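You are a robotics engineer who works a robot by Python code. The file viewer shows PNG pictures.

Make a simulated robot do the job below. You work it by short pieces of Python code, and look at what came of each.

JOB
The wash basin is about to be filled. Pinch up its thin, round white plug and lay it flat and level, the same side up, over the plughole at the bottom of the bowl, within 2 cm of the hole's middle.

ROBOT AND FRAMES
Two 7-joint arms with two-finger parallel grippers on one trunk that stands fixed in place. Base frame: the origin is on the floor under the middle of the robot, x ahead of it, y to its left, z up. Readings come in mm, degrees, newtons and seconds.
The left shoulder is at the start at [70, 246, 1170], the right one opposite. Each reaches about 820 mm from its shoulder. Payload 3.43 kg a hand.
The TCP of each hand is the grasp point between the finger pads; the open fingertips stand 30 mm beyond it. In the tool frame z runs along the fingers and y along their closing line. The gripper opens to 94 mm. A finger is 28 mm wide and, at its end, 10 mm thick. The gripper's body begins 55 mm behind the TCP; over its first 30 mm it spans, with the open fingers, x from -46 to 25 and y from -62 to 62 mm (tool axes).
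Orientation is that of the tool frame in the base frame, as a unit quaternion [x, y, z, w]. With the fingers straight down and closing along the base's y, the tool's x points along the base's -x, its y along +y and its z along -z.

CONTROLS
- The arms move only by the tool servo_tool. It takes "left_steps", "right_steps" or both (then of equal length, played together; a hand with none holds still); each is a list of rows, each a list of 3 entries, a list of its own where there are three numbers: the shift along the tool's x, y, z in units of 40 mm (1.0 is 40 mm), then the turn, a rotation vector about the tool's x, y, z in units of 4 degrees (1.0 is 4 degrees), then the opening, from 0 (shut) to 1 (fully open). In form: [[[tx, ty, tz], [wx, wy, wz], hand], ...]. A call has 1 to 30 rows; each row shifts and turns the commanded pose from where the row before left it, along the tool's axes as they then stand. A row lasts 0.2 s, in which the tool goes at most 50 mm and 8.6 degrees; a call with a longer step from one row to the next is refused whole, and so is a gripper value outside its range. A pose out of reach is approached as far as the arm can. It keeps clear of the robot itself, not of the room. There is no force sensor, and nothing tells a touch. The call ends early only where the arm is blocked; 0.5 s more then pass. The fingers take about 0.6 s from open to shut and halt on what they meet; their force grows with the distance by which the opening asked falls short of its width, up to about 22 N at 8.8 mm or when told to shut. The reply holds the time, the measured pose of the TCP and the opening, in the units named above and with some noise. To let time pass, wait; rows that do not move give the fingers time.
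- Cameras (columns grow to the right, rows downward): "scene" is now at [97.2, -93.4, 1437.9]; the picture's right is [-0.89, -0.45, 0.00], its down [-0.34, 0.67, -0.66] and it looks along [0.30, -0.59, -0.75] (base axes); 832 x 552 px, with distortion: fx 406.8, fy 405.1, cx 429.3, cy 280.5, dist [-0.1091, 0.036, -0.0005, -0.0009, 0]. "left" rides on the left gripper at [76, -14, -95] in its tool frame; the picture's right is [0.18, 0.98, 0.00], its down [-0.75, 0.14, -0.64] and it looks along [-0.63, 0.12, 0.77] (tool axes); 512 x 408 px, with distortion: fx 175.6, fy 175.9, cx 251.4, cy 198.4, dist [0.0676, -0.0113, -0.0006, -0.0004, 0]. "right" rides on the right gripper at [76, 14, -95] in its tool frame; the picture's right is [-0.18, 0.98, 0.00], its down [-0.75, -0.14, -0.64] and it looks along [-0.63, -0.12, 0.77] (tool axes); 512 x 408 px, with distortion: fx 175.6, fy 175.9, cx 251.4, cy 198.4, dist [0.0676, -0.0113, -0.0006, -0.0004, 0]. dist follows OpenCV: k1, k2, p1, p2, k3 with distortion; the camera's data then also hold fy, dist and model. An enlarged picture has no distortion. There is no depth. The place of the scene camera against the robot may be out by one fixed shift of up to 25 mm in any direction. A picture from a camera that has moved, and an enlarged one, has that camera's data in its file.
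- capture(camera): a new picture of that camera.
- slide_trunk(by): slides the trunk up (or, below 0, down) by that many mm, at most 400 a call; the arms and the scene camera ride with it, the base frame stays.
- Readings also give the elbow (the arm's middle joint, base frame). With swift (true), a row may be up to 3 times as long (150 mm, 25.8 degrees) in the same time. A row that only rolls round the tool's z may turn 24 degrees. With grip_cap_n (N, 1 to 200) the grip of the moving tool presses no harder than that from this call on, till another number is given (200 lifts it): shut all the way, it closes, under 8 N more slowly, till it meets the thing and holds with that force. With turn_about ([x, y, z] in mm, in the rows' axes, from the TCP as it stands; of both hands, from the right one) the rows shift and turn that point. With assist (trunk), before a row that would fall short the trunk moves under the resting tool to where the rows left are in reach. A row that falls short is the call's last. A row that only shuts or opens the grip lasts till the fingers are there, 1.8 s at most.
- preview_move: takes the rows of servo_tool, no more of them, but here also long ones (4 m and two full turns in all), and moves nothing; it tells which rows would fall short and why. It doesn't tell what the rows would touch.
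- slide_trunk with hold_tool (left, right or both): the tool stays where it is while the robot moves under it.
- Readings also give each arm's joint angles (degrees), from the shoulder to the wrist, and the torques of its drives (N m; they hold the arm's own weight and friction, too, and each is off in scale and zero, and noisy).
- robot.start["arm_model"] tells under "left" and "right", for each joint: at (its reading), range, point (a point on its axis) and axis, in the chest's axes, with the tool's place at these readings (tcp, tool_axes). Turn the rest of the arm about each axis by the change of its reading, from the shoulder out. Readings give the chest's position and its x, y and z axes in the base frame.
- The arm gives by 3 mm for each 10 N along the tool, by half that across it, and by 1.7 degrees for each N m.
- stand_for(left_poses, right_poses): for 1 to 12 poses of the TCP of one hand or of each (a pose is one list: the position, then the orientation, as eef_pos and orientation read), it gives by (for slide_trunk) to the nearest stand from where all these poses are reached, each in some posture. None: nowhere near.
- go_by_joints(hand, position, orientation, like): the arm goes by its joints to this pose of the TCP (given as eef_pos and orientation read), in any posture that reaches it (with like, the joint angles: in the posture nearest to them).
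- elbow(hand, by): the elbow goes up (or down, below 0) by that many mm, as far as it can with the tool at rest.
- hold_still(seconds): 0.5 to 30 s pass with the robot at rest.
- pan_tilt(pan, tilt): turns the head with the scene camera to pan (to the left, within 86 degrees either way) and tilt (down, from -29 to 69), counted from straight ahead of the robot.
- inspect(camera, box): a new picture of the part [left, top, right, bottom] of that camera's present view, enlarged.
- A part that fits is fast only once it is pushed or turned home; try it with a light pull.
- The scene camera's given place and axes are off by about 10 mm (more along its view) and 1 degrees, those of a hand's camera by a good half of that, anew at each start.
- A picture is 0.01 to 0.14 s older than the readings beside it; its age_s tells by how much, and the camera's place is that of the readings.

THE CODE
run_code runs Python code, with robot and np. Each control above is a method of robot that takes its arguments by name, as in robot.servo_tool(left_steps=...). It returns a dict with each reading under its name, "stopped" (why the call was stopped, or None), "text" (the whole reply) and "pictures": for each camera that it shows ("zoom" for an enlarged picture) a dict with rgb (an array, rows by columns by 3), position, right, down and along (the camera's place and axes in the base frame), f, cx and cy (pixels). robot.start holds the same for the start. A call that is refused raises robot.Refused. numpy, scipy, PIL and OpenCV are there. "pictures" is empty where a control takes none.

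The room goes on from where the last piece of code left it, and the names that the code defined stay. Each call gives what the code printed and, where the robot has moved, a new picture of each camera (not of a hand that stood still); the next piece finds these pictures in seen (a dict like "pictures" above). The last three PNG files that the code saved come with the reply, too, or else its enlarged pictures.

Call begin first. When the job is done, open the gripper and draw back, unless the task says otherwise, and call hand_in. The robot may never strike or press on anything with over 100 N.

Request:
begin()

```text
The code runs in /workdir/runs/start0.
clock: 0.0
left_eef_pos: [421.4, -56.3, 1185.3]
left_orientation: [-0.001, 1.0, 0.0, 0.0]
left_grip_width: 94.1
left_joint angles: [134.2, 6.6, 74.4, 83.4, 100.7, 106.5, -144.0]
left_joint torques: [12.82, 5.55, 4.4, -4.88, -0.11, -0.27, 0.11]
left_elbow: [281.8, 252.3, 1367.2]
right_eef_pos: [405.1, -423.3, 1206.0]
right_orientation: [-0.001, 1.0, 0.001, 0.001]
right_grip_width: 94.0
right_joint angles: [169.6, -9.3, -37.3, 101.7, 40.8, -90.5, -12.9]
right_joint torques: [10.51, -3.87, -2.5, -8.31, -0.04, -0.11, 0.01]
right_elbow: [142.7, -215.7, 1451.3]
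trunk travel left (down, up): [-750.0, 90.0]
chest position: [0.8, -0.1, 1168.8]
chest axes: [[1.0, 0.0002, -0.0001], [-0.0002, 1.0, 0.0001], [0.0001, -0.0001, 1.0]]
head pan, tilt: [-63.2, 48.9]
at 0 s; pictures: scene, right, left
```

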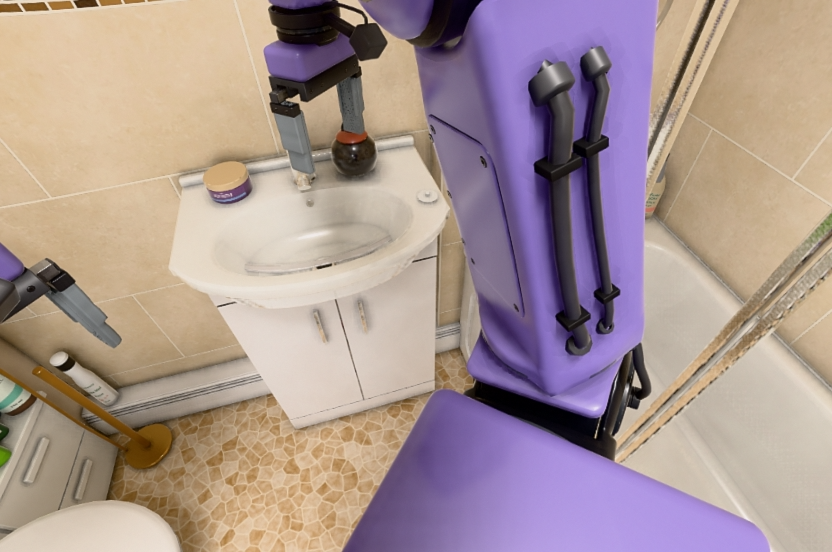

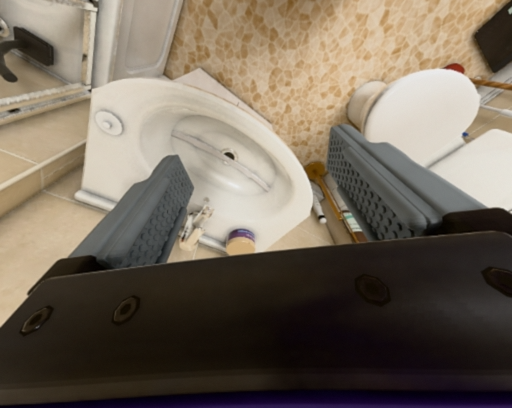

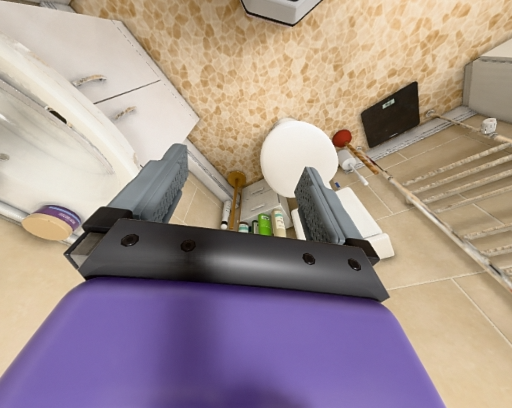

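```python
import numpy as np, cv2
from PIL import Image
print(robot.start.keys())
for k,v in robot.start['pictures'].items():
    print(k,{a:b for a,b in v.items() if a!='rgb'})
print(robot.start['arm_model'])
r=robot.inspect(camera='scene',box=[160,120,460,320])
Image.fromarray(r['pictures']['zoom']['rgb']).save('a.png')
r=robot.inspect(camera='scene',box=[390,165,470,225])
Image.fromarray(r['pictures']['zoom']['rgb']).save('b.png')
r=robot.inspect(camera='right',box=[70,70,320,270])
Image.fromarray(r['pictures']['zoom']['rgb']).save('c.png')
print({a:b for a,b in r['pictures']['zoom'].items() if a!='rgb'})
```

```text
dict_keys(['stopped', 'text', 'clock', 'left_eef_pos', 'left_orientation', 'left_grip_width', 'left_joint angles', 'left_joint torques', 'left_elbow', 'right_eef_pos', 'right_orientation', 'right_grip_width', 'right_joint angles', 'right_joint torques', 'right_elbow', 'trunk travel left (down, up)', 'chest position', 'chest axes', 'head pan, tilt', 'pictures', 'arm_model'])
scene {'position': array([  97.2,  -93.4, 1437.9]), 'right': array([-8.928e-01, -4.505e-01,  1.000e-04]), 'down': array([-0.3394,  0.6725, -0.6577]), 'along': array([ 0.2963, -0.5872, -0.7533]), 'f': 406.8, 'cx': 429.3, 'cy': 280.5, 'fy': 405.1, 'dist': array([-0.1091,  0.036 , -0.0005, -0.0009,  0.    ]), 'model': 'radial', 'age_s': 0.025}
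right {'position': array([ 330.5, -409.6, 1300.1]), 'right': array([ 1.829e-01,  9.831e-01, -8.000e-04]), 'down': array([ 0.7537, -0.1397,  0.6422]), 'along': array([ 0.6313, -0.1181, -0.7665]), 'f': 175.6, 'cx': 251.4, 'cy': 198.4, 'fy': 175.9, 'dist': array([ 0.0676, -0.0113, -0.0006, -0.0004,  0.    ]), 'model': 'radial', 'age_s': 0.034}
left {'position': array([ 345.7,  -69.2, 1279.8]), 'right': array([-1.871e-01,  9.823e-01, -2.000e-04]), 'down': array([0.7533, 0.1435, 0.6418]), 'along': array([ 0.6305,  0.1199, -0.7669]), 'f': 175.6, 'cx': 251.4, 'cy': 198.4, 'fy': 175.9, 'dist': array([ 0.0676, -0.0113, -0.0006, -0.0004,  0.    ]), 'model': 'radial', 'age_s': 0.034}
{'left': {'at': [134.17, 6.57, 74.39, 83.42, 100.7, 106.52, -144.03], 'range': [[-66.0, 170.0], [-23.0, 147.0], [-147.0, 147.0], [2.0, 144.0], [-164.0, 164.0], [-164.0, 164.0], [-172.0, 172.0]], 'point': [[69.9, 177.2, 0.1], [69.9, 246.4, 0.0], [131.7, 256.4, 60.2], [284.0, 251.2, 197.1], [341.2, 157.5, 214.0], [420.0, -55.7, 205.8], [420.1, -55.8, 150.8]], 'axis': [[0.0, -1.0, 0.0001], [-0.6969, 0.0001, 0.7172], [-0.7125, -0.1145, -0.6923], [0.6491, 0.2672, -0.7122], [-0.3465, 0.9374, 0.0359], [0.5073, 0.7019, 0.4999], [-0.0007, 0.0009, 1.0]], 'slides': [False, False, False, False, False, False, False], 'tcp': [420.1, -55.9, 15.8], 'tool_axes': [[-1.0, -0.0014, -0.0007], [-0.0014, 1.0, -0.0009], [0.0007, -0.0009, -1.0]]}, 'right': {'at': [169.6, -9.29, -37.31, 101.73, 40.79, -90.47, -12.91], 'range': [[-66.0, 170.0], [-23.0, 147.0], [-147.0, 147.0], [2.0, 144.0], [-164.0, 164.0], [-164.0, 164.0], [-172.0, 172.0]], 'point': [[69.9, -176.9, 0.1], [69.9, -246.1, 0.1], [85.3, -232.1, 84.4], [145.1, -217.1, 279.8], [235.1, -282.2, 281.6], [405.0, -422.9, 226.2], [405.0, -423.0, 171.2]], 'axis': [[0.0, -1.0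, 0.0001], [0.9836, 0.0, -0.1804], [0.178, 0.1615, 0.9707], [0.5731, 0.7849, -0.2357], [0.747, -0.6186, -0.2435], [-0.1926, -0.8446, -0.4995], [0.0001, -0.0008, -1.0]], 'slides': [False, False, False, False, False, False, False], 'tcp': [405.0, -423.1, 36.2], 'tool_axes': [[-1.0, -0.001, -0.0001], [-0.001, 1.0, -0.0008], [0.0001, -0.0008, -1.0]]}}
{'position': array([ 330.5, -409.6, 1300.1]), 'right': array([ 1.829e-01,  9.831e-01, -8.000e-04]), 'down': array([ 0.7537, -0.1397,  0.6422]), 'along': array([ 0.6313, -0.1181, -0.7665]), 'f': 371.0, 'cx': 365.6, 'cy': 260.9, 'age_s': 0.034}
at 0 s; pictures: a.png, b.png, c.png
```

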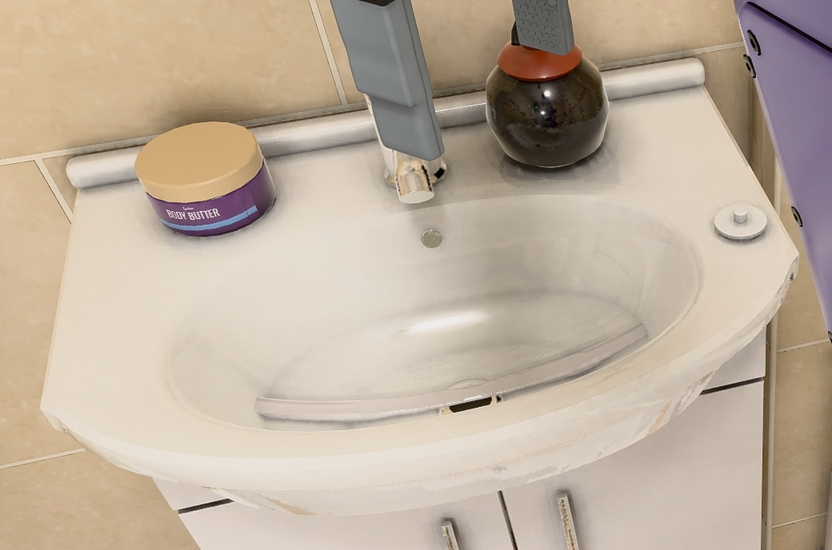

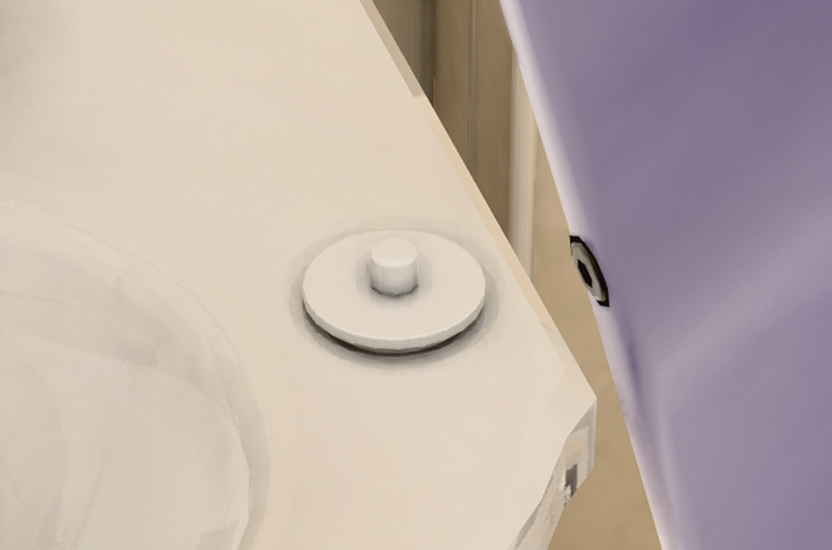

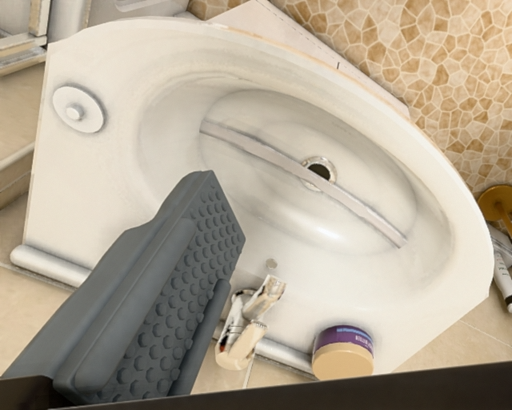

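```python
from scipy.spatial.transform import Rotation as R
def ray(p,u,v):
    if 'dist' in p and p.get('dist') is not None:
        K=np.array([[p['f'],0,p['cx']],[0,p.get('fy',p['f']),p['cy']],[0,0,1.]])
        x,y=cv2.undistortPointsIter(np.array([[[u,v]]],float),K,np.array(p['dist'],float),None,None,(3,100,1e-9))[0,0]
    else:
        x=(u-p['cx'])/p['f'];y=(v-p['cy'])/p.get('fy',p['f'])
    d=x*np.array(p['right'])+y*np.array(p['down'])+np.array(p['along'])
    return np.array(p['position'],float),d/np.linalg.norm(d)
def proj(p,X):
    d=np.array(X,float)-p['position']
    x=d@p['right']/(d@p['along']);y=d@p['down']/(d@p['along'])
    if 'dist' in p and p.get('dist') is not None:
        k1,k2,p1,p2,k3=p['dist'];r2=x*x+y*y;c=1+k1*r2+k2*r2*r2+k3*r2**3
        x,y=x*c+2*p1*x*y+p2*(r2+2*x*x),y*c+p1*(r2+2*y*y)+2*p2*x*y
    return np.array([p['f']*x+p['cx'],p.get('fy',p['f'])*y+p['cy']])
def tri(rs):
    A=np.zeros((3,3));b=np.zeros(3)
    for o,d in rs:
        M=np.eye(3)-np.outer(d,d);A+=M;b+=M@o
    X=np.linalg.solve(A,b)
    return X,[round(float(np.linalg.norm(np.cross(X-o,d))),1) for o,d in rs]
def atz(r,z):
    o,d=r;return o+d*(z-o[2])/d[2]
P=robot.start['pictures']
zs=robot.inspect(camera='scene',box=[160,120,460,320])['pictures']['zoom']
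zr=robot.inspect(camera='right',box=[70,70,320,270])['pictures']['zoom']
zl=robot.inspect(camera='left',box=[0,60,160,260])['pictures']['zoom']
Image.fromarray(zl['rgb']).save('a.png')
print('plug',tri([ray(zs,740,212),ray(zr,73,114)]))
print('hole',tri([ray(zs,470,404),ray(zr,319,173)]))
print('overflow',tri([ray(zs,431,238),ray(zr,271,263)]))
print('spout',tri([ray(zs,416,195),ray(zr,275,283)]))
print('strip L',tri([ray(zs,257,405),ray(zr,404,241)]))
print('strip R',tri([ray(zs,645,330),ray(zr,202,127)]))
print('corner R',tri([ray(zs,798,254),ray(zr,48,44)]))
print('corner L',tri([ray(zs,42,410),ray(zr,489,295)]))
print('lid',tri([ray(zs,198,157),ray(zr,342,366)]))
```

```text
plug (array([ 400.33169742, -698.04851113,  940.67849703]), [6.6, 6.6])
hole (array([ 562.08970173, -520.38469254,  808.63727144]), [1.7, 1.7])
overflow (array([ 655.02753077, -612.78458728,  880.57846016]), [0.5, 0.5])
spout (array([ 632.39059974, -586.23020249,  949.55361465]), [1.8, 1.8])
strip L (array([ 669.55456078, -414.137098  ,  856.56357503]), [1.2, 1.2])
strip R (array([ 463.74332446, -641.81729254,  832.66187495]), [3.7, 3.7])
corner R (array([ 345.58196442, -689.08874275,  926.75718688]), [7.3, 7.3])
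corner L (array([ 726.49555385, -307.5771579 ,  928.79907678]), [2.4, 2.4])
lid (array([ 799.63231293, -534.32943627,  966.67773686]), [3.5, 3.5])
at 0 s; pictures: a.png
```

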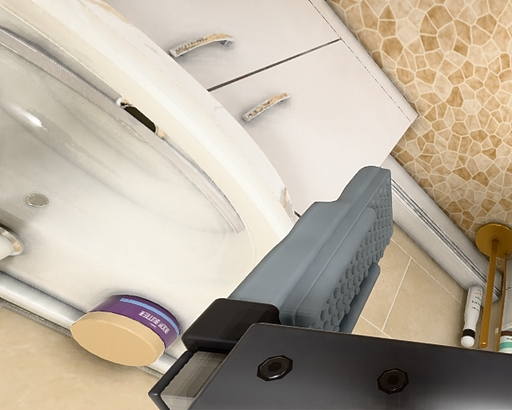

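```python
S={'r':robot.start}
def cur(h='right'):
    r=S['r'];return np.array(r[h+'_eef_pos'],float),R.from_quat(r[h+'_orientation'])
def upd(r):
    if 'right_eef_pos' in r: S['r']=r
    return r
def show(r=None):
    r=r or S['r']
    for k in ['stopped','clock','right_eef_pos','right_orientation','right_grip_width','right_joint angles','right_joint torques','right_elbow','chest position']:
        print(k,r.get(k))
def rows_to(p0,R0,p1,R1,grip,step=25,astep=5,n=None):
    p0=np.array(p0,float);p1=np.array(p1,float)
    rv=(R0.inv()*R1).as_rotvec()
    if n is None: n=max(1,int(np.ceil(max(np.linalg.norm(p1-p0)/step,np.degrees(np.linalg.norm(rv))/astep))))
    rows=[];Rc=R0
    for i in range(n):
        d=Rc.inv().apply((p1-p0)/n)
        rows.append([list(map(float,d/40)),list(map(float,np.degrees(rv/n)/4)),float(grip)])
        Rc=Rc*R.from_rotvec(rv/n)
    return rows
def down(yaw,tilt=0):
    # yaw: direction (deg from +x) in which the hand camera looks (= -tool x); tilt>0: fingers point toward that direction
    base=R.from_quat([0,1,0,0])
    return R.from_euler('z',yaw,degrees=True)*R.from_euler('y',-tilt,degrees=True)*base
def save(p,n): Image.fromarray(p['rgb']).save(n)
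r=upd(robot.pan_tilt(pan=-86,tilt=25)); 
p=robot.capture(camera='scene')['pictures']['scene'];save(p,'a.png')
r=upd(robot.pan_tilt(pan=-45,tilt=20)); 
p=robot.capture(camera='scene')['pictures']['scene'];save(p,'b.png')
r=upd(robot.pan_tilt(pan=-55,tilt=42)); 
show()
```

```text
stopped None
clock 4.0
right_eef_pos [405.0, -423.4, 1206.0]
right_orientation [-0.001, 1.0, 0.001, 0.001]
right_grip_width 94.0
right_joint angles [169.6, -9.3, -37.3, 101.7, 40.8, -90.5, -12.9]
right_joint torques [10.65, -3.61, -2.52, -8.22, -0.06, -0.12, 0.01]
right_elbow [142.7, -215.7, 1451.3]
chest position [0.8, -0.1, 1168.8]
at 4 s; pictures: scene, a.png, b.png
```

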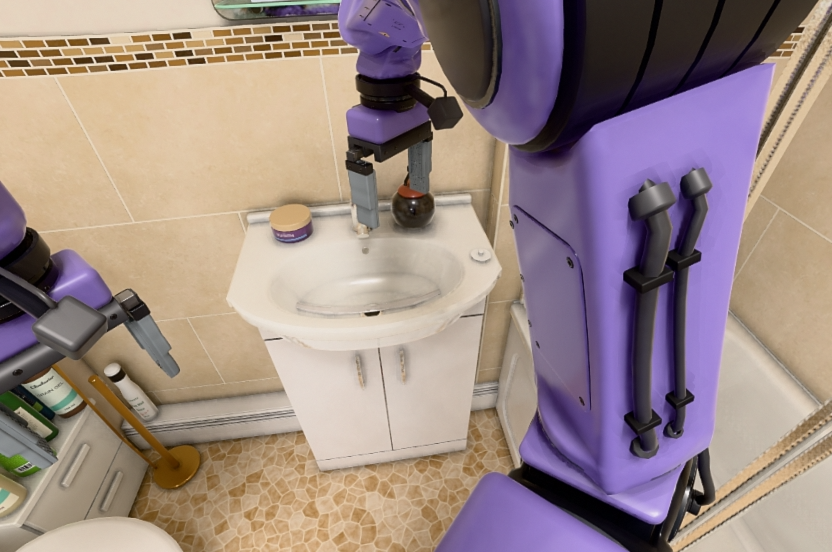

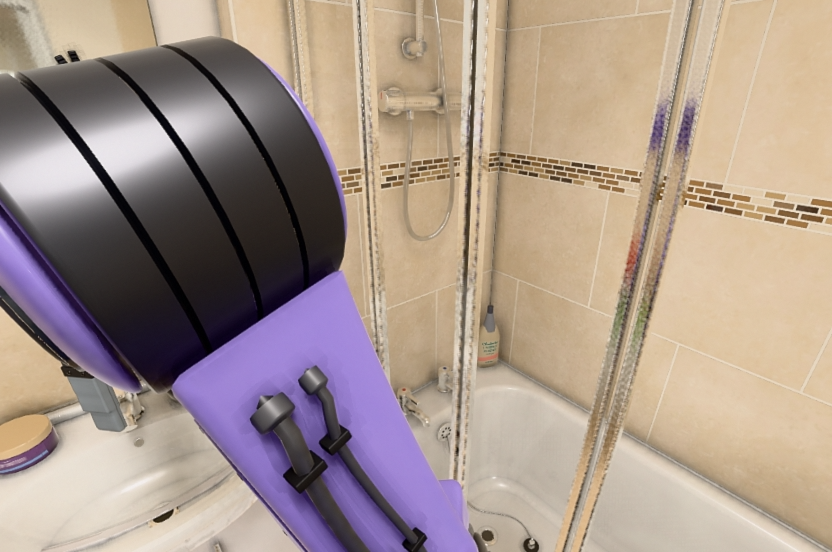

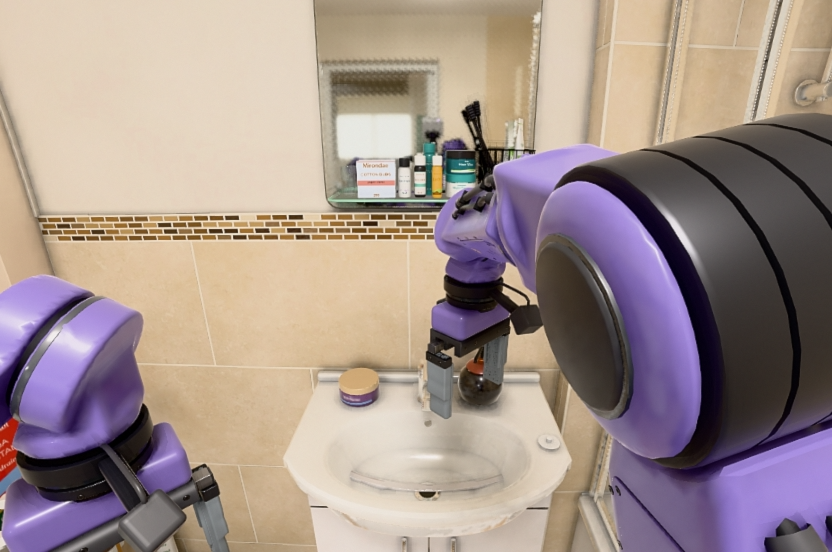

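```python
N=np.array([.7071,-.7071,0]);T=np.array([.7071,.7071,0])
def st(p): return np.round([p@N,p@T,p[2]],1)
def W(s,t,z): return s*N+t*T+np.array([0,0,z])
p0,R0=cur();print(st(p0))
for tgt,Rt in [(W(680,-20,1080),down(-45)),(W(700,-200,1060),down(-45))]:
    r=robot.preview_move(right_steps=rows_to(p0,R0,tgt,Rt,1))
    print(r['text'])
print(robot.stand_for(right_poses=[list(W(776,-211,960))+list(down(-45).as_quat()),list(W(765,30,840))+list(down(-45).as_quat())])['text'])
```

```text
[ 585.8  -13.  1206. ]
every row is in reach
every row is in reach
by: -100.0
at 4 s; pictures: scene
```

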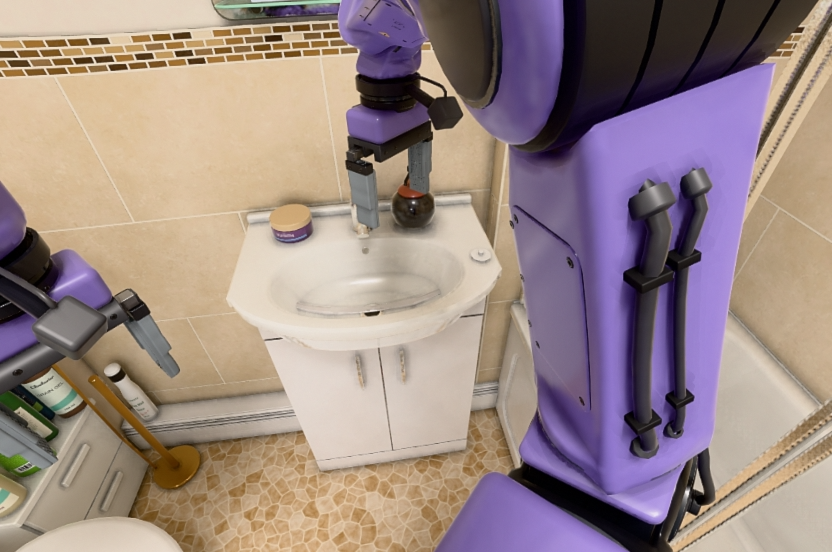

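```python
G={'g':1.0}
def move(p1,R1=None,grip=None,step=25,astep=5,n=None,**kw):
    p0,R0=cur()
    if R1 is None: R1=R0
    if grip is not None: G['g']=grip
    rows=rows_to(p0,R0,p1,R1,G['g'],step,astep,n)
    for i in range(0,len(rows),30):
        r=upd(robot.servo_tool(right_steps=rows[i:i+30],**kw))
        if r['stopped']: print('STOPPED',r['stopped']);break
    p,Rr=cur()
    print('at',np.round(p,1),'st',st(p),'err',np.round(p-p1,1),'ang',round(np.degrees((Rr.inv()*R1).magnitude()),2),'grip',r['right_grip_width'],'elbow',st(np.array(r['right_elbow'])))
    return r
r=move(W(700,20,1080),down(-45));show()
A1=robot.capture(camera='right')['pictures']['right']
```

```text
at [ 508.7 -480.6 1080.3] st [ 699.5   19.9 1080.3] err [-0.4  0.2  0.3] ang 0.16 grip 94.0 elbow [ 380.     4.9 1376.2]
stopped None
clock 6.6
right_eef_pos [508.7, -480.6, 1080.3]
right_orientation [0.383, 0.924, -0.001, 0.001]
right_grip_width 94.0
right_joint angles [139.7, -0.2, -41.1, 83.1, 50.0, -79.1, 22.6]
right_joint torques [16.64, -5.07, -4.21, -7.13, 0.0, -0.02, -0.03]
right_elbow [272.2, -265.2, 1376.2]
chest position [0.7, -0.1, 1168.4]
at 7 s; pictures: scene, right
```

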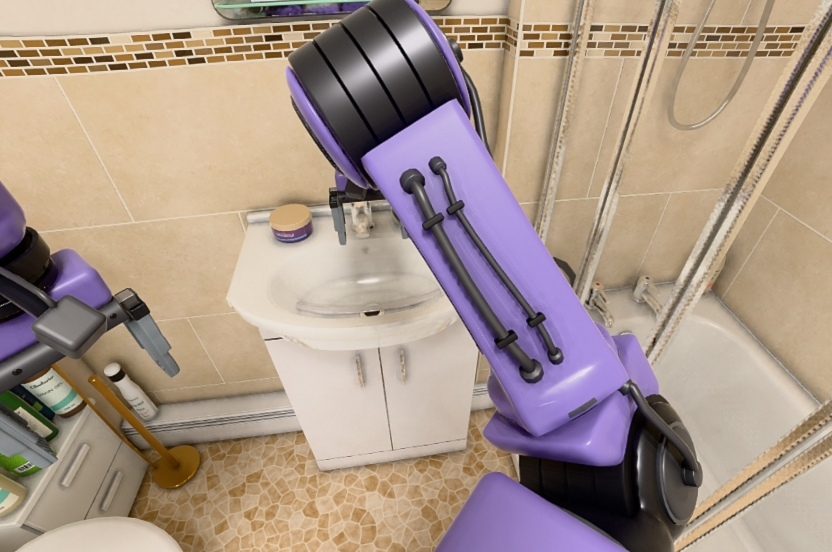

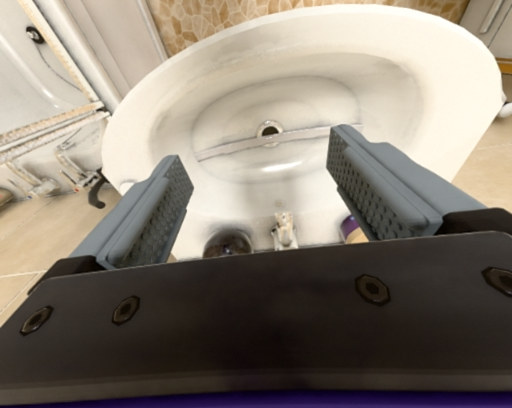

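```python
Z1=robot.inspect(camera='right',box=[180,70,370,200])['pictures']['zoom'];save(Z1,'a.png')
Z1b=robot.inspect(camera='right',box=[235,105,305,161])['pictures']['zoom'];save(Z1b,'b.png')
r=move(W(780,20,1090),down(-45))
Z2=robot.inspect(camera='right',box=[170,20,370,160])['pictures']['zoom'];save(Z2,'c.png')
```

```text
at [ 566.5 -537.7 1089.5] st [ 780.8   20.4 1089.5] err [ 0.8 -0.3 -0.5] ang 0.21 grip 94.0 elbow [ 452.2  -20.4 1317.1]
at 8 s; pictures: scene, right, a.png, b.png, c.png
```

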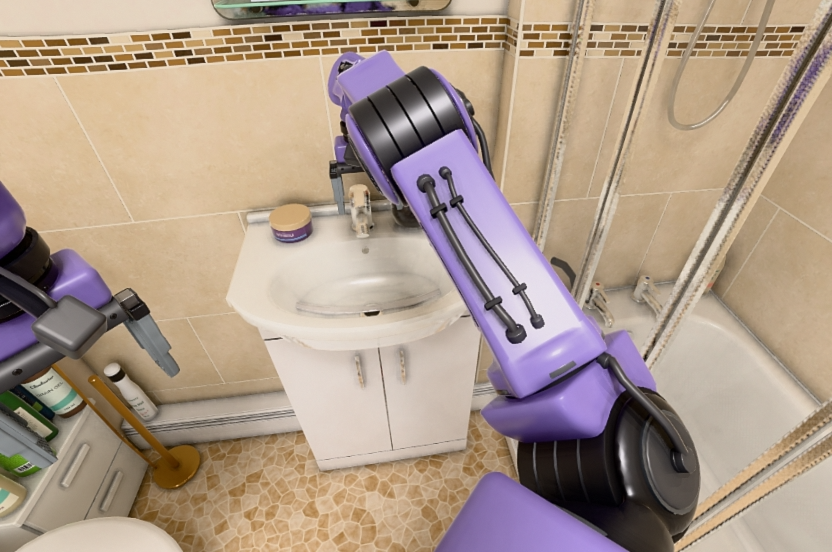

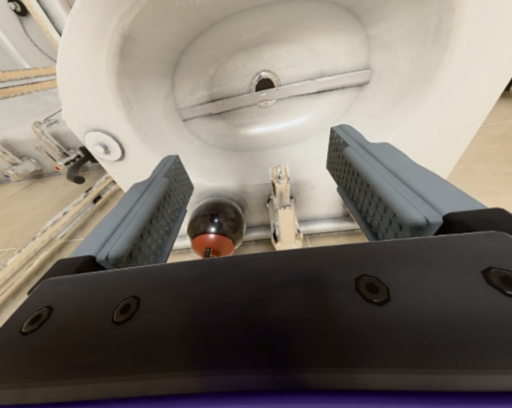

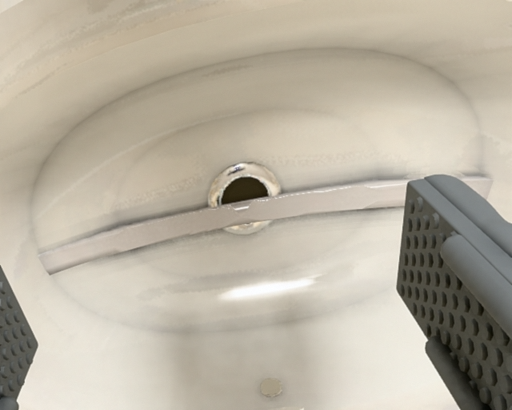

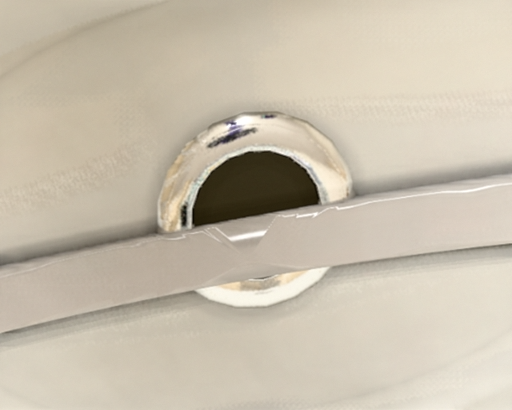

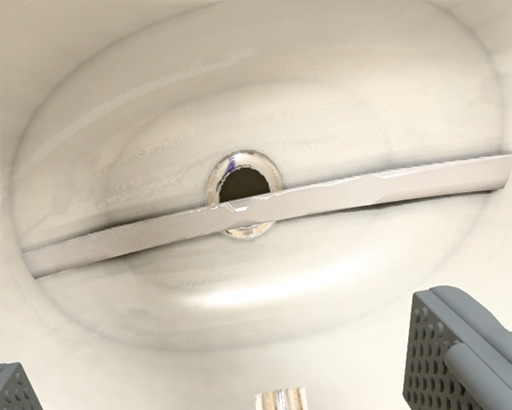

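```python
def zoomat(X,half=30,cam='right'):
    p=robot.capture(camera=cam)['pictures'][cam]
    u,v=proj(p,X)
    H,Wd=p['rgb'].shape[:2]
    hw=half*Wd/H
    b=[int(round(u-hw)),int(round(v-half)),int(round(u+hw)),int(round(v+half))]
    sh=[max(0,-b[0])-max(0,b[2]-Wd),max(0,-b[1])-max(0,b[3]-H)]
    b=[b[0]+sh[0],b[1]+sh[1],b[2]+sh[0],b[3]+sh[1]]
    return robot.inspect(camera=cam,box=b)['pictures']['zoom']
def big(p,n,k=2):
    im=Image.fromarray(p['rgb']);im.resize((im.width*k,im.height*k),Image.LANCZOS).save(n)
H0=np.array([562,-520,808.])
V2=zoomat(H0,30);big(V2,'a.png')
r=move(W(740,20,1010),down(-45))
V3=zoomat(H0,34);big(V3,'b.png')
r=move(W(660,20,1010),down(-45))
V4=zoomat(H0,34);big(V4,'c.png')
```

```text
at [ 536.8 -510.1 1011.8] st [ 740.3   18.9 1011.8] err [-0.6 -1.   1.8] ang 0.35 grip 94.0 elbow [ 432.     7.4 1328. ]
at [ 480.9 -453.4 1007.4] st [ 660.6   19.4 1007.4] err [ 0.1 -0.9 -2.6] ang 0.28 grip 94.0 elbow [ 370.8   24.  1372.1]
at 11 s; pictures: scene, right, a.png, b.png, c.png
```

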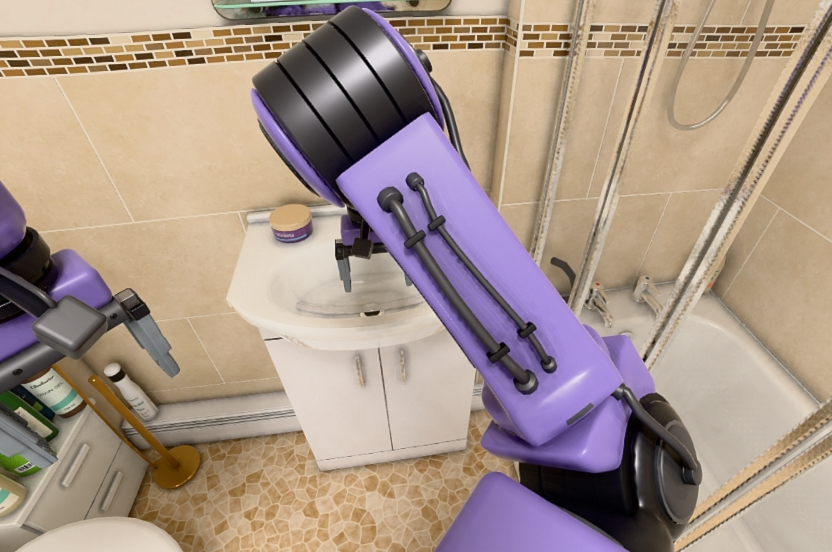

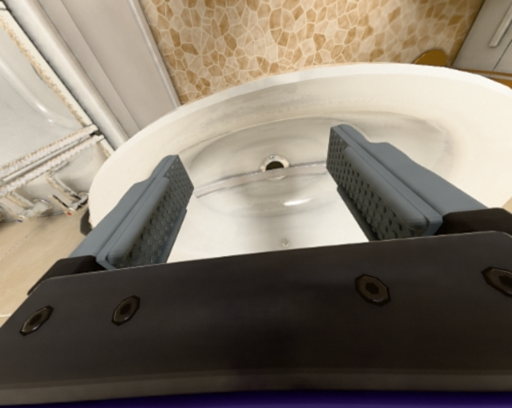

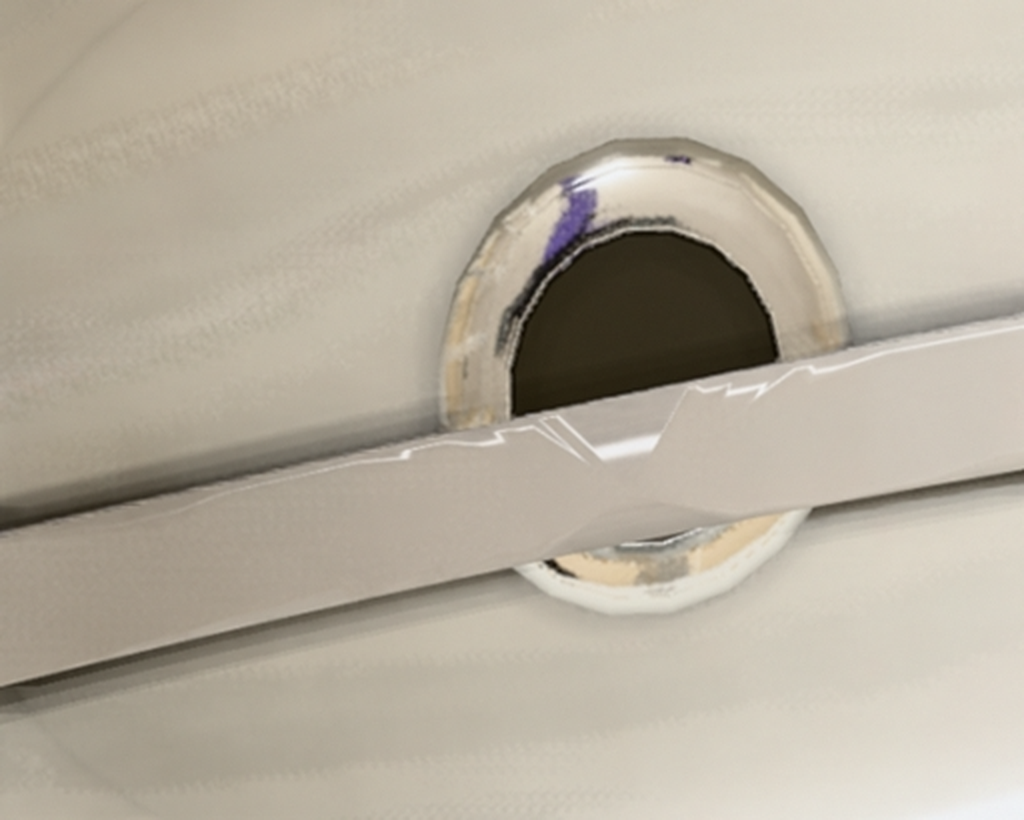

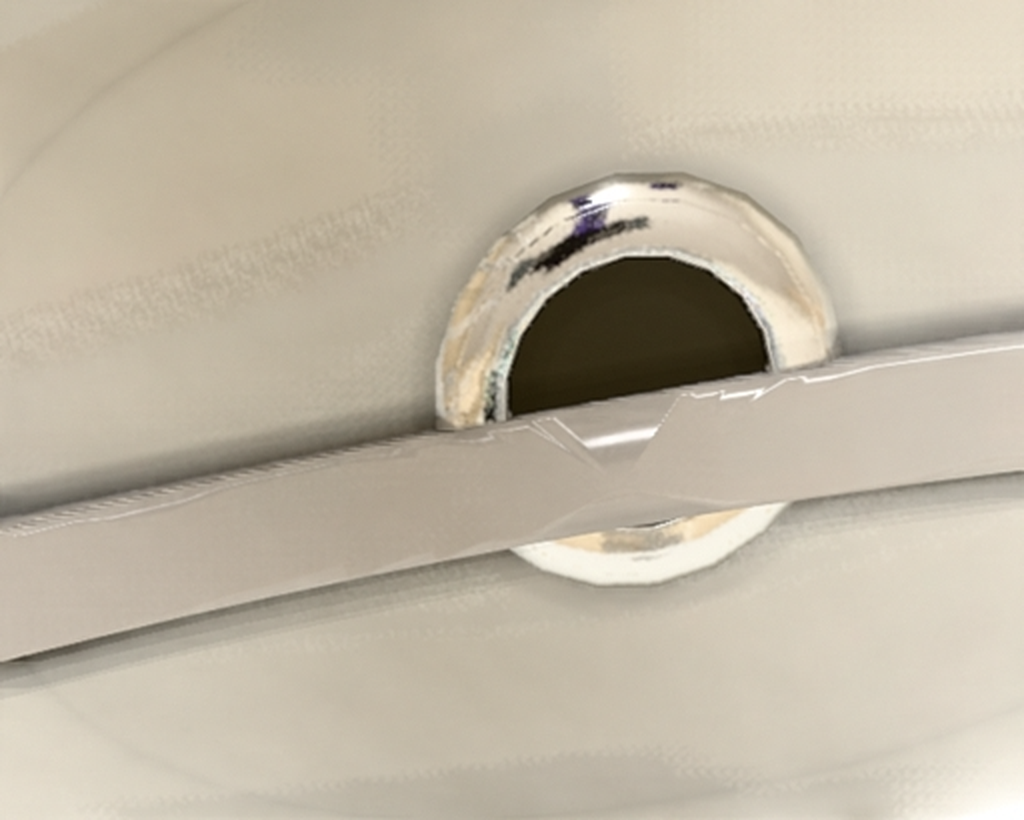

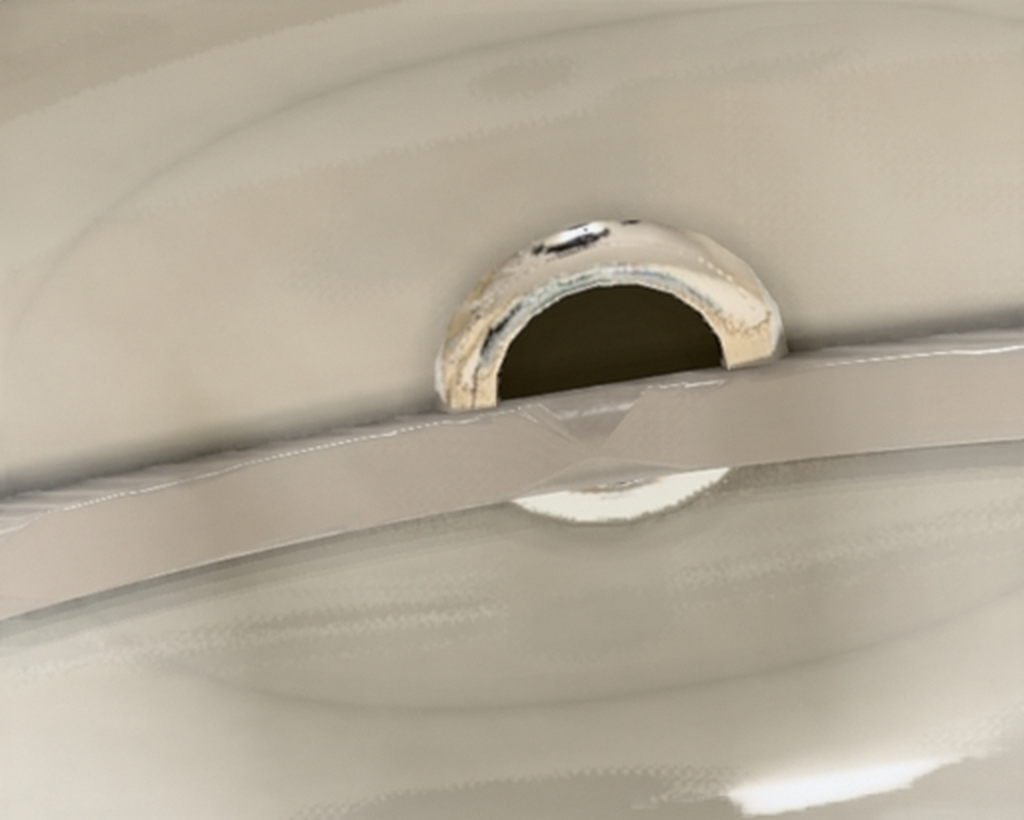

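```python
def tr(name,obs,k=2):
    X,e=tri([ray(p,(u+.5)/k-.5,(v+.5)/k-.5) for p,u,v in obs]);print(name,np.round(X,1),'st',st(X),e);return X
tr('ring front',[(V2,645,138),(V3,636,172),(V4,615,219)])
tr('ring back',[(V2,645,615),(V3,632,585),(V4,600,522)])
tr('ring left',[(V2,440,400),(V3,435,400),(V4,435,385)])
tr('dark front',[(V2,645,231),(V3,640,255),(V4,615,284)])
tr('notch R',[(V2,688,388),(V3,680,395),(V4,645,390)])
tr('notch L',[(V2,540,420),(V3,535,422),(V4,525,408)])
tr('strip back',[(V2,650,540),(V3,645,524),(V4,620,480)])
for V in (V2,V3,V4): print(st(V['position']),V['age_s'])
```

```text
ring front [ 559.9 -488.1  797.4] st [741.   50.8 797.4] [1.5, 0.8, 0.8]
ring back [ 595.3 -534.5  795.2] st [798.9  43.  795.2] [1.3, 0.6, 1.4]
ring left [ 554.6 -528.3  796.6] st [765.7  18.6 796.6] [1.2, 0.7, 0.9]
dark front [ 566.1 -495.9  799.7] st [750.9  49.6 799.7] [1.2, 0.5, 0.9]
notch R [ 581.7 -507.1  801.7] st [769.9  52.7 801.7] [1.3, 0.4, 1.3]
notch L [ 567.3 -521.6  801.1] st [770.   32.4 801.1] [0.9, 0.6, 0.5]
strip back [ 590.  -524.9  799. ] st [788.3  46.  799. ] [0.4, 0.6, 0.3]
[ 705.6   35.1 1185.8] 0.022
[ 665.2   34.2 1106.5] 0.024
[ 584.4   35.  1102.5] 0.026
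at 11 s; pictures: none, as the robot has not moved
```

```python
tr('handle',[(A1,102,205),(P['right'],12,78),(seen['scene'],555,262)],k=1)
tr('handle base',[(A1,100,178),(P['right'],35,47)],k=1)
tr('dispenser',[(A1,228,250),(P['scene'],354,155)],k=1)
r=move(W(690,-60,1040),down(-45))
r=move(W(710,-195,1030),down(-45))
upd(robot.hold_still(seconds=0.7))
PL=W(776,-205,930)
B1=zoomat(PL,34);big(B1,'a.png')
show()
```

```text
handle [ 307.8 -943.8  794.4] st [ 885.  -449.8  794.4] [3.4, 10.2, 6.9]
handle base [ 251.3 -943.9  697. ] st [ 845.2 -489.8  697. ] [3.3, 3.3]
dispenser [ 624.7 -753.3  930.9] st [974.4 -90.9 930.9] [1.2, 1.2]
at [ 446.1 -528.6 1041.1] st [ 689.2  -58.3 1041.1] err [0.6 1.7 1.1] ang 0.28 grip 94.0 elbow [ 393.1  -13.2 1381.1]
at [ 363.7 -641.3 1031.1] st [ 710.6 -196.3 1031.1] err [-0.5 -1.4  1.1] ang 0.47 grip 94.0 elbow [ 430.3  -82.5 1367.6]
stopped None
clock 14.7
right_eef_pos [363.8, -641.1, 1031.0]
right_orientation [0.38, 0.925, -0.001, 0.0]
right_grip_width 94.0
right_joint angles [142.5, 19.1, -56.1, 86.9, 43.9, -69.4, -5.2]
right_joint torques [12.2, -10.36, -3.56, -7.17, -0.05, -0.11, 0.01]
right_elbow [244.5, -365.8, 1371.9]
chest position [0.8, -0.1, 1168.3]
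at 15 s; pictures: scene, right, a.png
```

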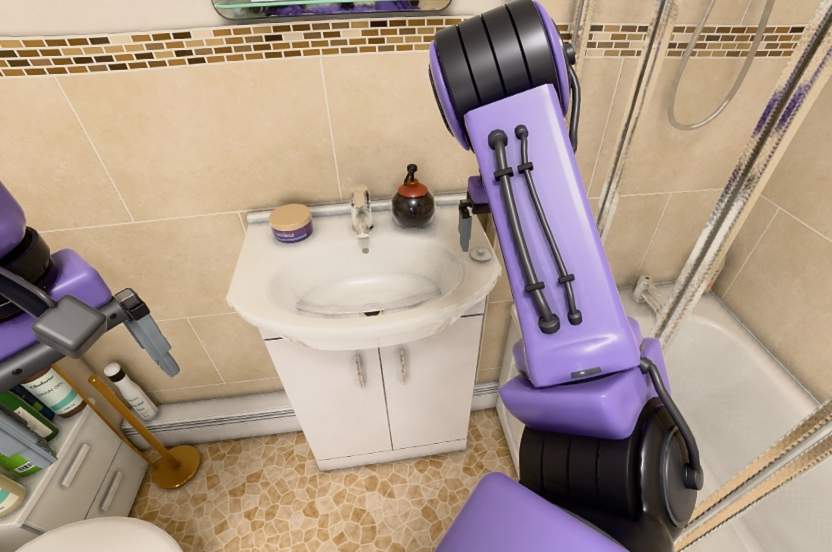

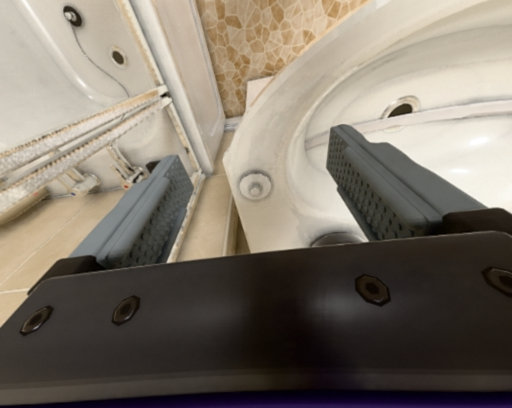

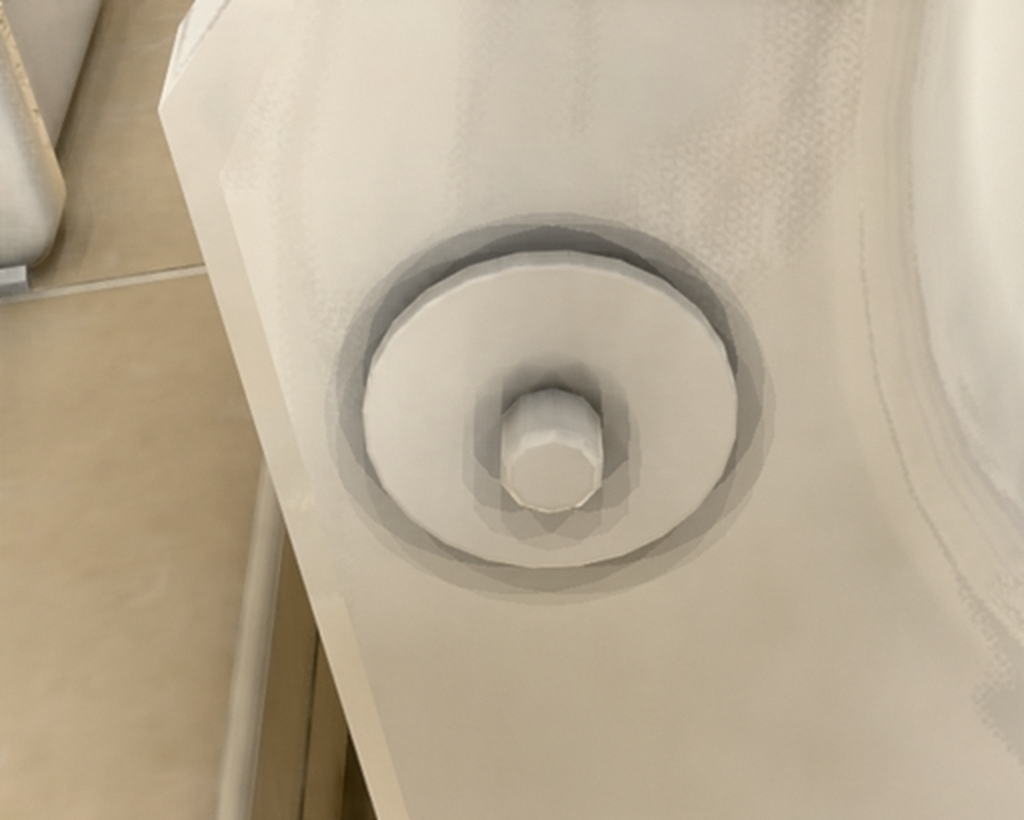

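```python
r=move(W(790,-200,1020),down(-45));upd(robot.hold_still(seconds=0.7))
B2=zoomat(PL,38);big(B2,'a.png')
r=move(W(745,-200,985),down(-45));upd(robot.hold_still(seconds=0.7))
B3=zoomat(PL,40);big(B3,'b.png')
B3f=robot.capture(camera='right')['pictures']['right']
C3=zoomat(PL,25,'scene');save(C3,'c.png')
show()
```

```text
at [ 416.7 -698.4 1019.9] st [ 788.5 -199.2 1019.9] err [-0.5  1.6 -0.1] ang 0.35 grip 94.0 elbow [ 479.1 -110.4 1306.6]
at [ 385.1 -669.2  984.2] st [ 745.5 -200.9  984.2] err [-0.3 -1.  -0.8] ang 0.21 grip 94.0 elbow [ 464.8  -99.5 1330.4]
stopped None
clock 18.7
right_eef_pos [385.4, -669.1, 984.2]
right_orientation [0.384, 0.923, 0.0, -0.001]
right_grip_width 94.0
right_joint angles [134.6, 27.2, -51.3, 76.5, 43.4, -68.1, -3.4]
right_joint torques [12.83, -9.36, -3.41, -7.3, -0.04, -0.14, 0.0]
right_elbow [258.3, -399.0, 1330.4]
chest position [0.8, -0.3, 1168.3]
at 19 s; pictures: scene, right, a.png, b.png, c.png
```

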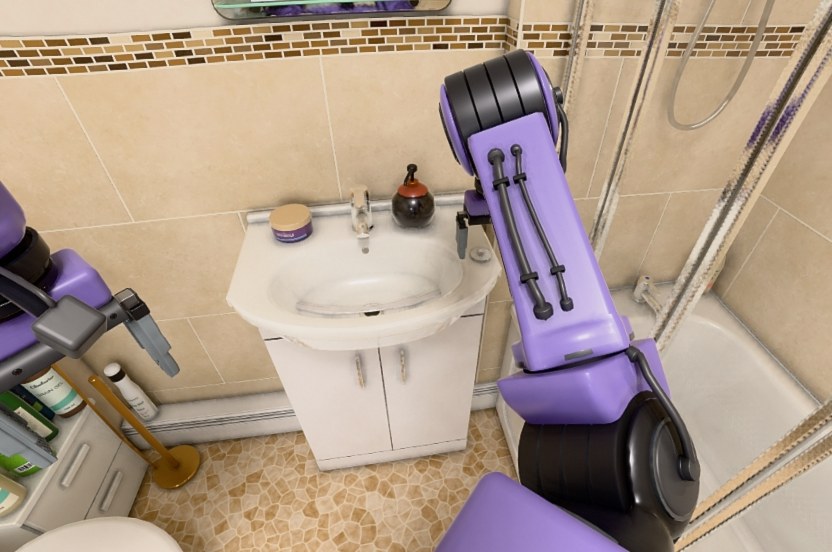

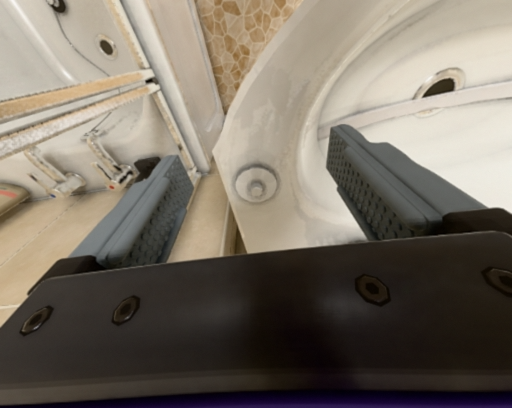

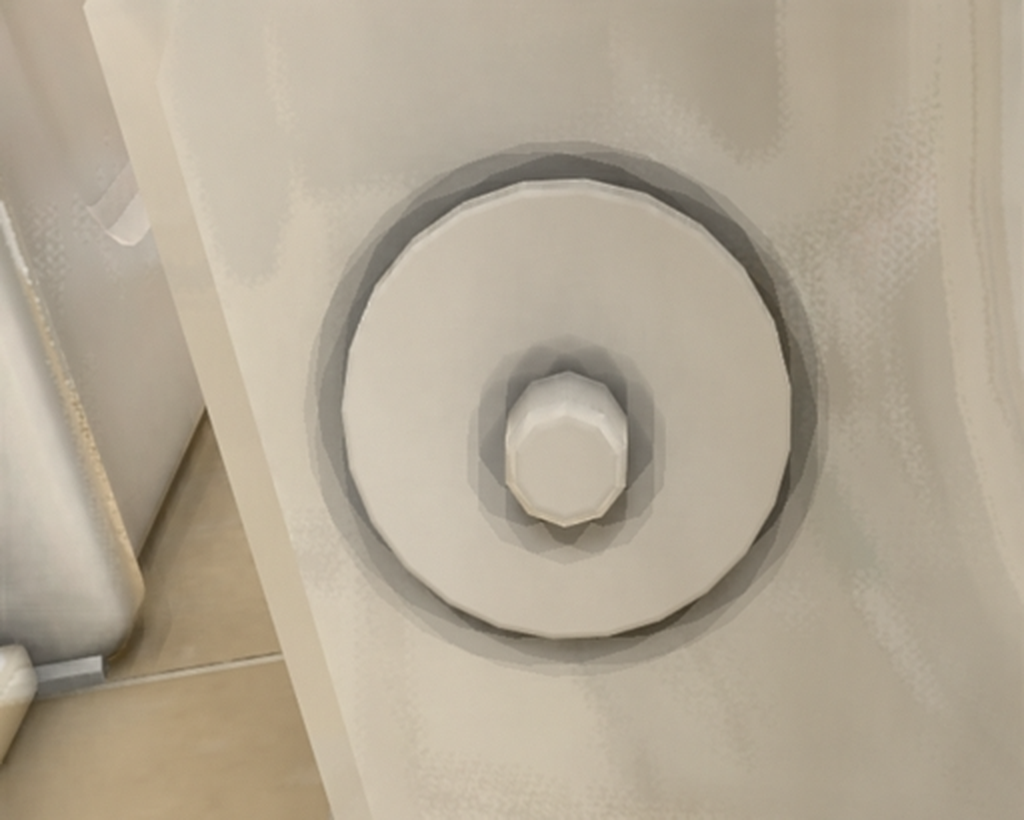

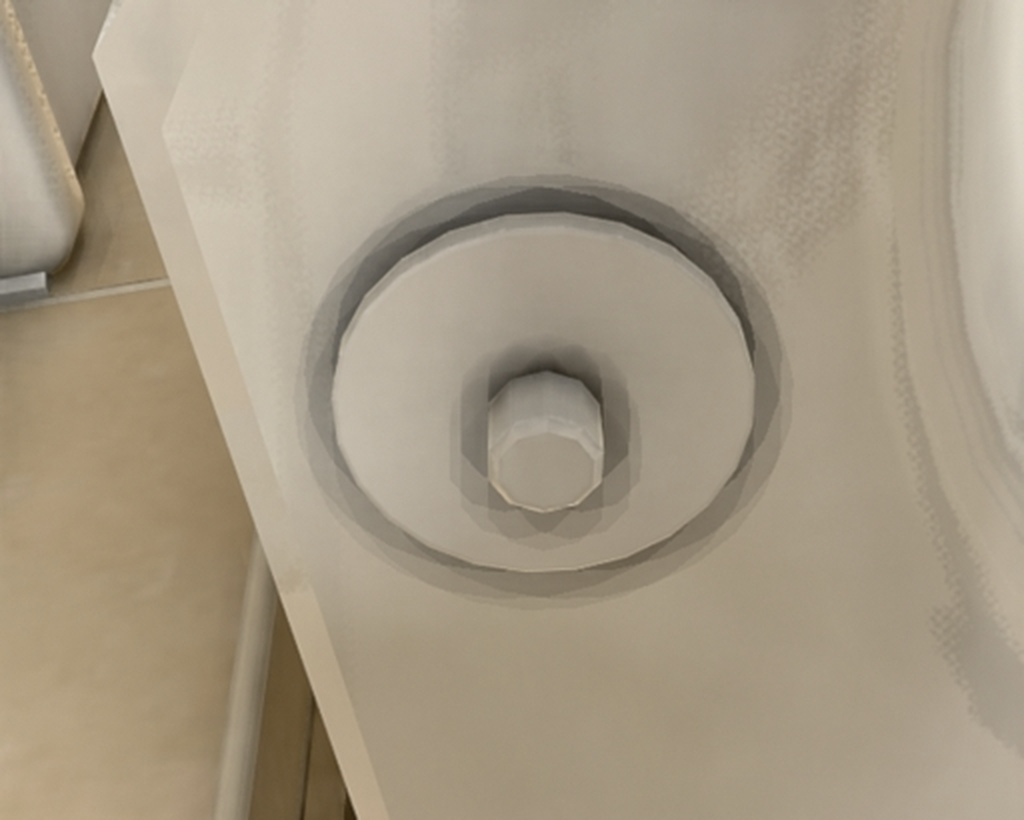

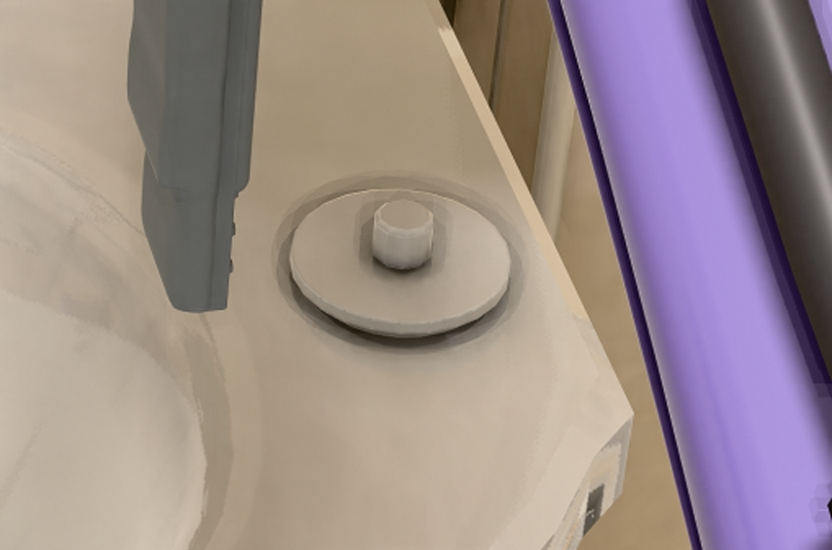

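```python
KT=tr('knob top',[(B1,552,476),(B2,566,470),(B3,546,471)])
tr('knob top far',[(B1,552,513),(B2,566,527),(B3,544,513)])
tr('knob base near',[(B1,553,388),(B2,568,371),(B3,547,370)])
tr('disc far',[(B1,550,567),(B2,566,638),(B3,543,571)])
tr('disc near top',[(B1,552,264),(B2,568,192),(B3,546,227)])
tr('disc near bottom',[(B1,552,251),(B2,568,179),(B3,546,212)])
a=tr('disc left',[(B1,364,412),(B2,343,411),(B3,333,396)])
b=tr('disc right',[(B1,737,412),(B2,791,411),(B3,755,396)]);print(np.linalg.norm(a-b))
a=tr('knob left',[(B1,501,470),(B2,506,465),(B3,488,465)])
b=tr('knob right',[(B1,603,470),(B2,627,465),(B3,604,465)]);print(np.linalg.norm(a-b))
tr('corner',[(B1,160,107),(B3,93,57),(B2,85,5)])
p,Rr=cur()
for sy in (-1,1):
    for sx in (-14,14):
        print(sy,sx,proj(B3f,p+Rr.apply([sx,sy*47,30])))
F1=robot.inspect(camera='right',box=[140,110,380,260])['pictures']['zoom'];big(F1,'a.png')
for sy in (-1,1):
    for sx in (-14,14):
        print(sy,sx,2*proj(F1,p+Rr.apply([sx,sy*47,30])))
```

```text
knob top [ 409.5 -694.3  936.4] st [ 780.5 -201.4  936.4] [0.3, 0.7, 0.7]
knob top far [ 412.7 -699.1  936. ] st [ 786.1 -202.5  936. ] [0.3, 0.6, 0.8]
knob base near [ 405.9 -688.9  928.2] st [ 774.1 -200.1  928.2] [0.4, 0.7, 0.7]
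disc far [ 421.6 -712.1  927. ] st [ 801.7 -205.4  927. ] [0.5, 0.2, 0.6]
disc near top [ 397.1 -676.4  926.2] st [ 759.  -197.5  926.2] [0.4, 1.0, 0.8]
disc near bottom [ 396.7 -675.8  924.6] st [ 758.3 -197.3  924.6] [0.4, 0.9, 0.8]
disc left [ 390.2 -704.9  926.8] st [ 774.4 -222.6  926.8] [0.5, 0.6, 0.9]
disc right [ 426.1 -680.1  926.9] st [ 782.2 -179.6  926.9] [0.4, 0.8, 0.7]
43.6169456808871
knob left [ 404.6 -697.5  935.5] st [ 779.3 -207.1  935.5] [0.3, 0.8, 0.8]
knob right [ 414.1 -690.9  935.6] st [ 781.3 -195.7  935.6] [0.2, 0.7, 0.7]
11.587327793230926
corner [ 353.6 -690.3  915.8] st [ 738.1 -238.1  915.8] [0.2, 0.8, 0.6]
-1 -14 [203.20553109 193.70666803]
-1 14 [190.51463582 166.73342968]
1 -14 [309.33642768 177.63349376]
1 14 [310.45105591 146.01356484]
-1 -14 [266.14551569 445.39200377]
-1 14 [212.12865307 328.63118643]
1 -14 [728.56394991 375.63814753]
1 14 [732.15446346 239.44013957]
at 19 s; pictures: a.png
```

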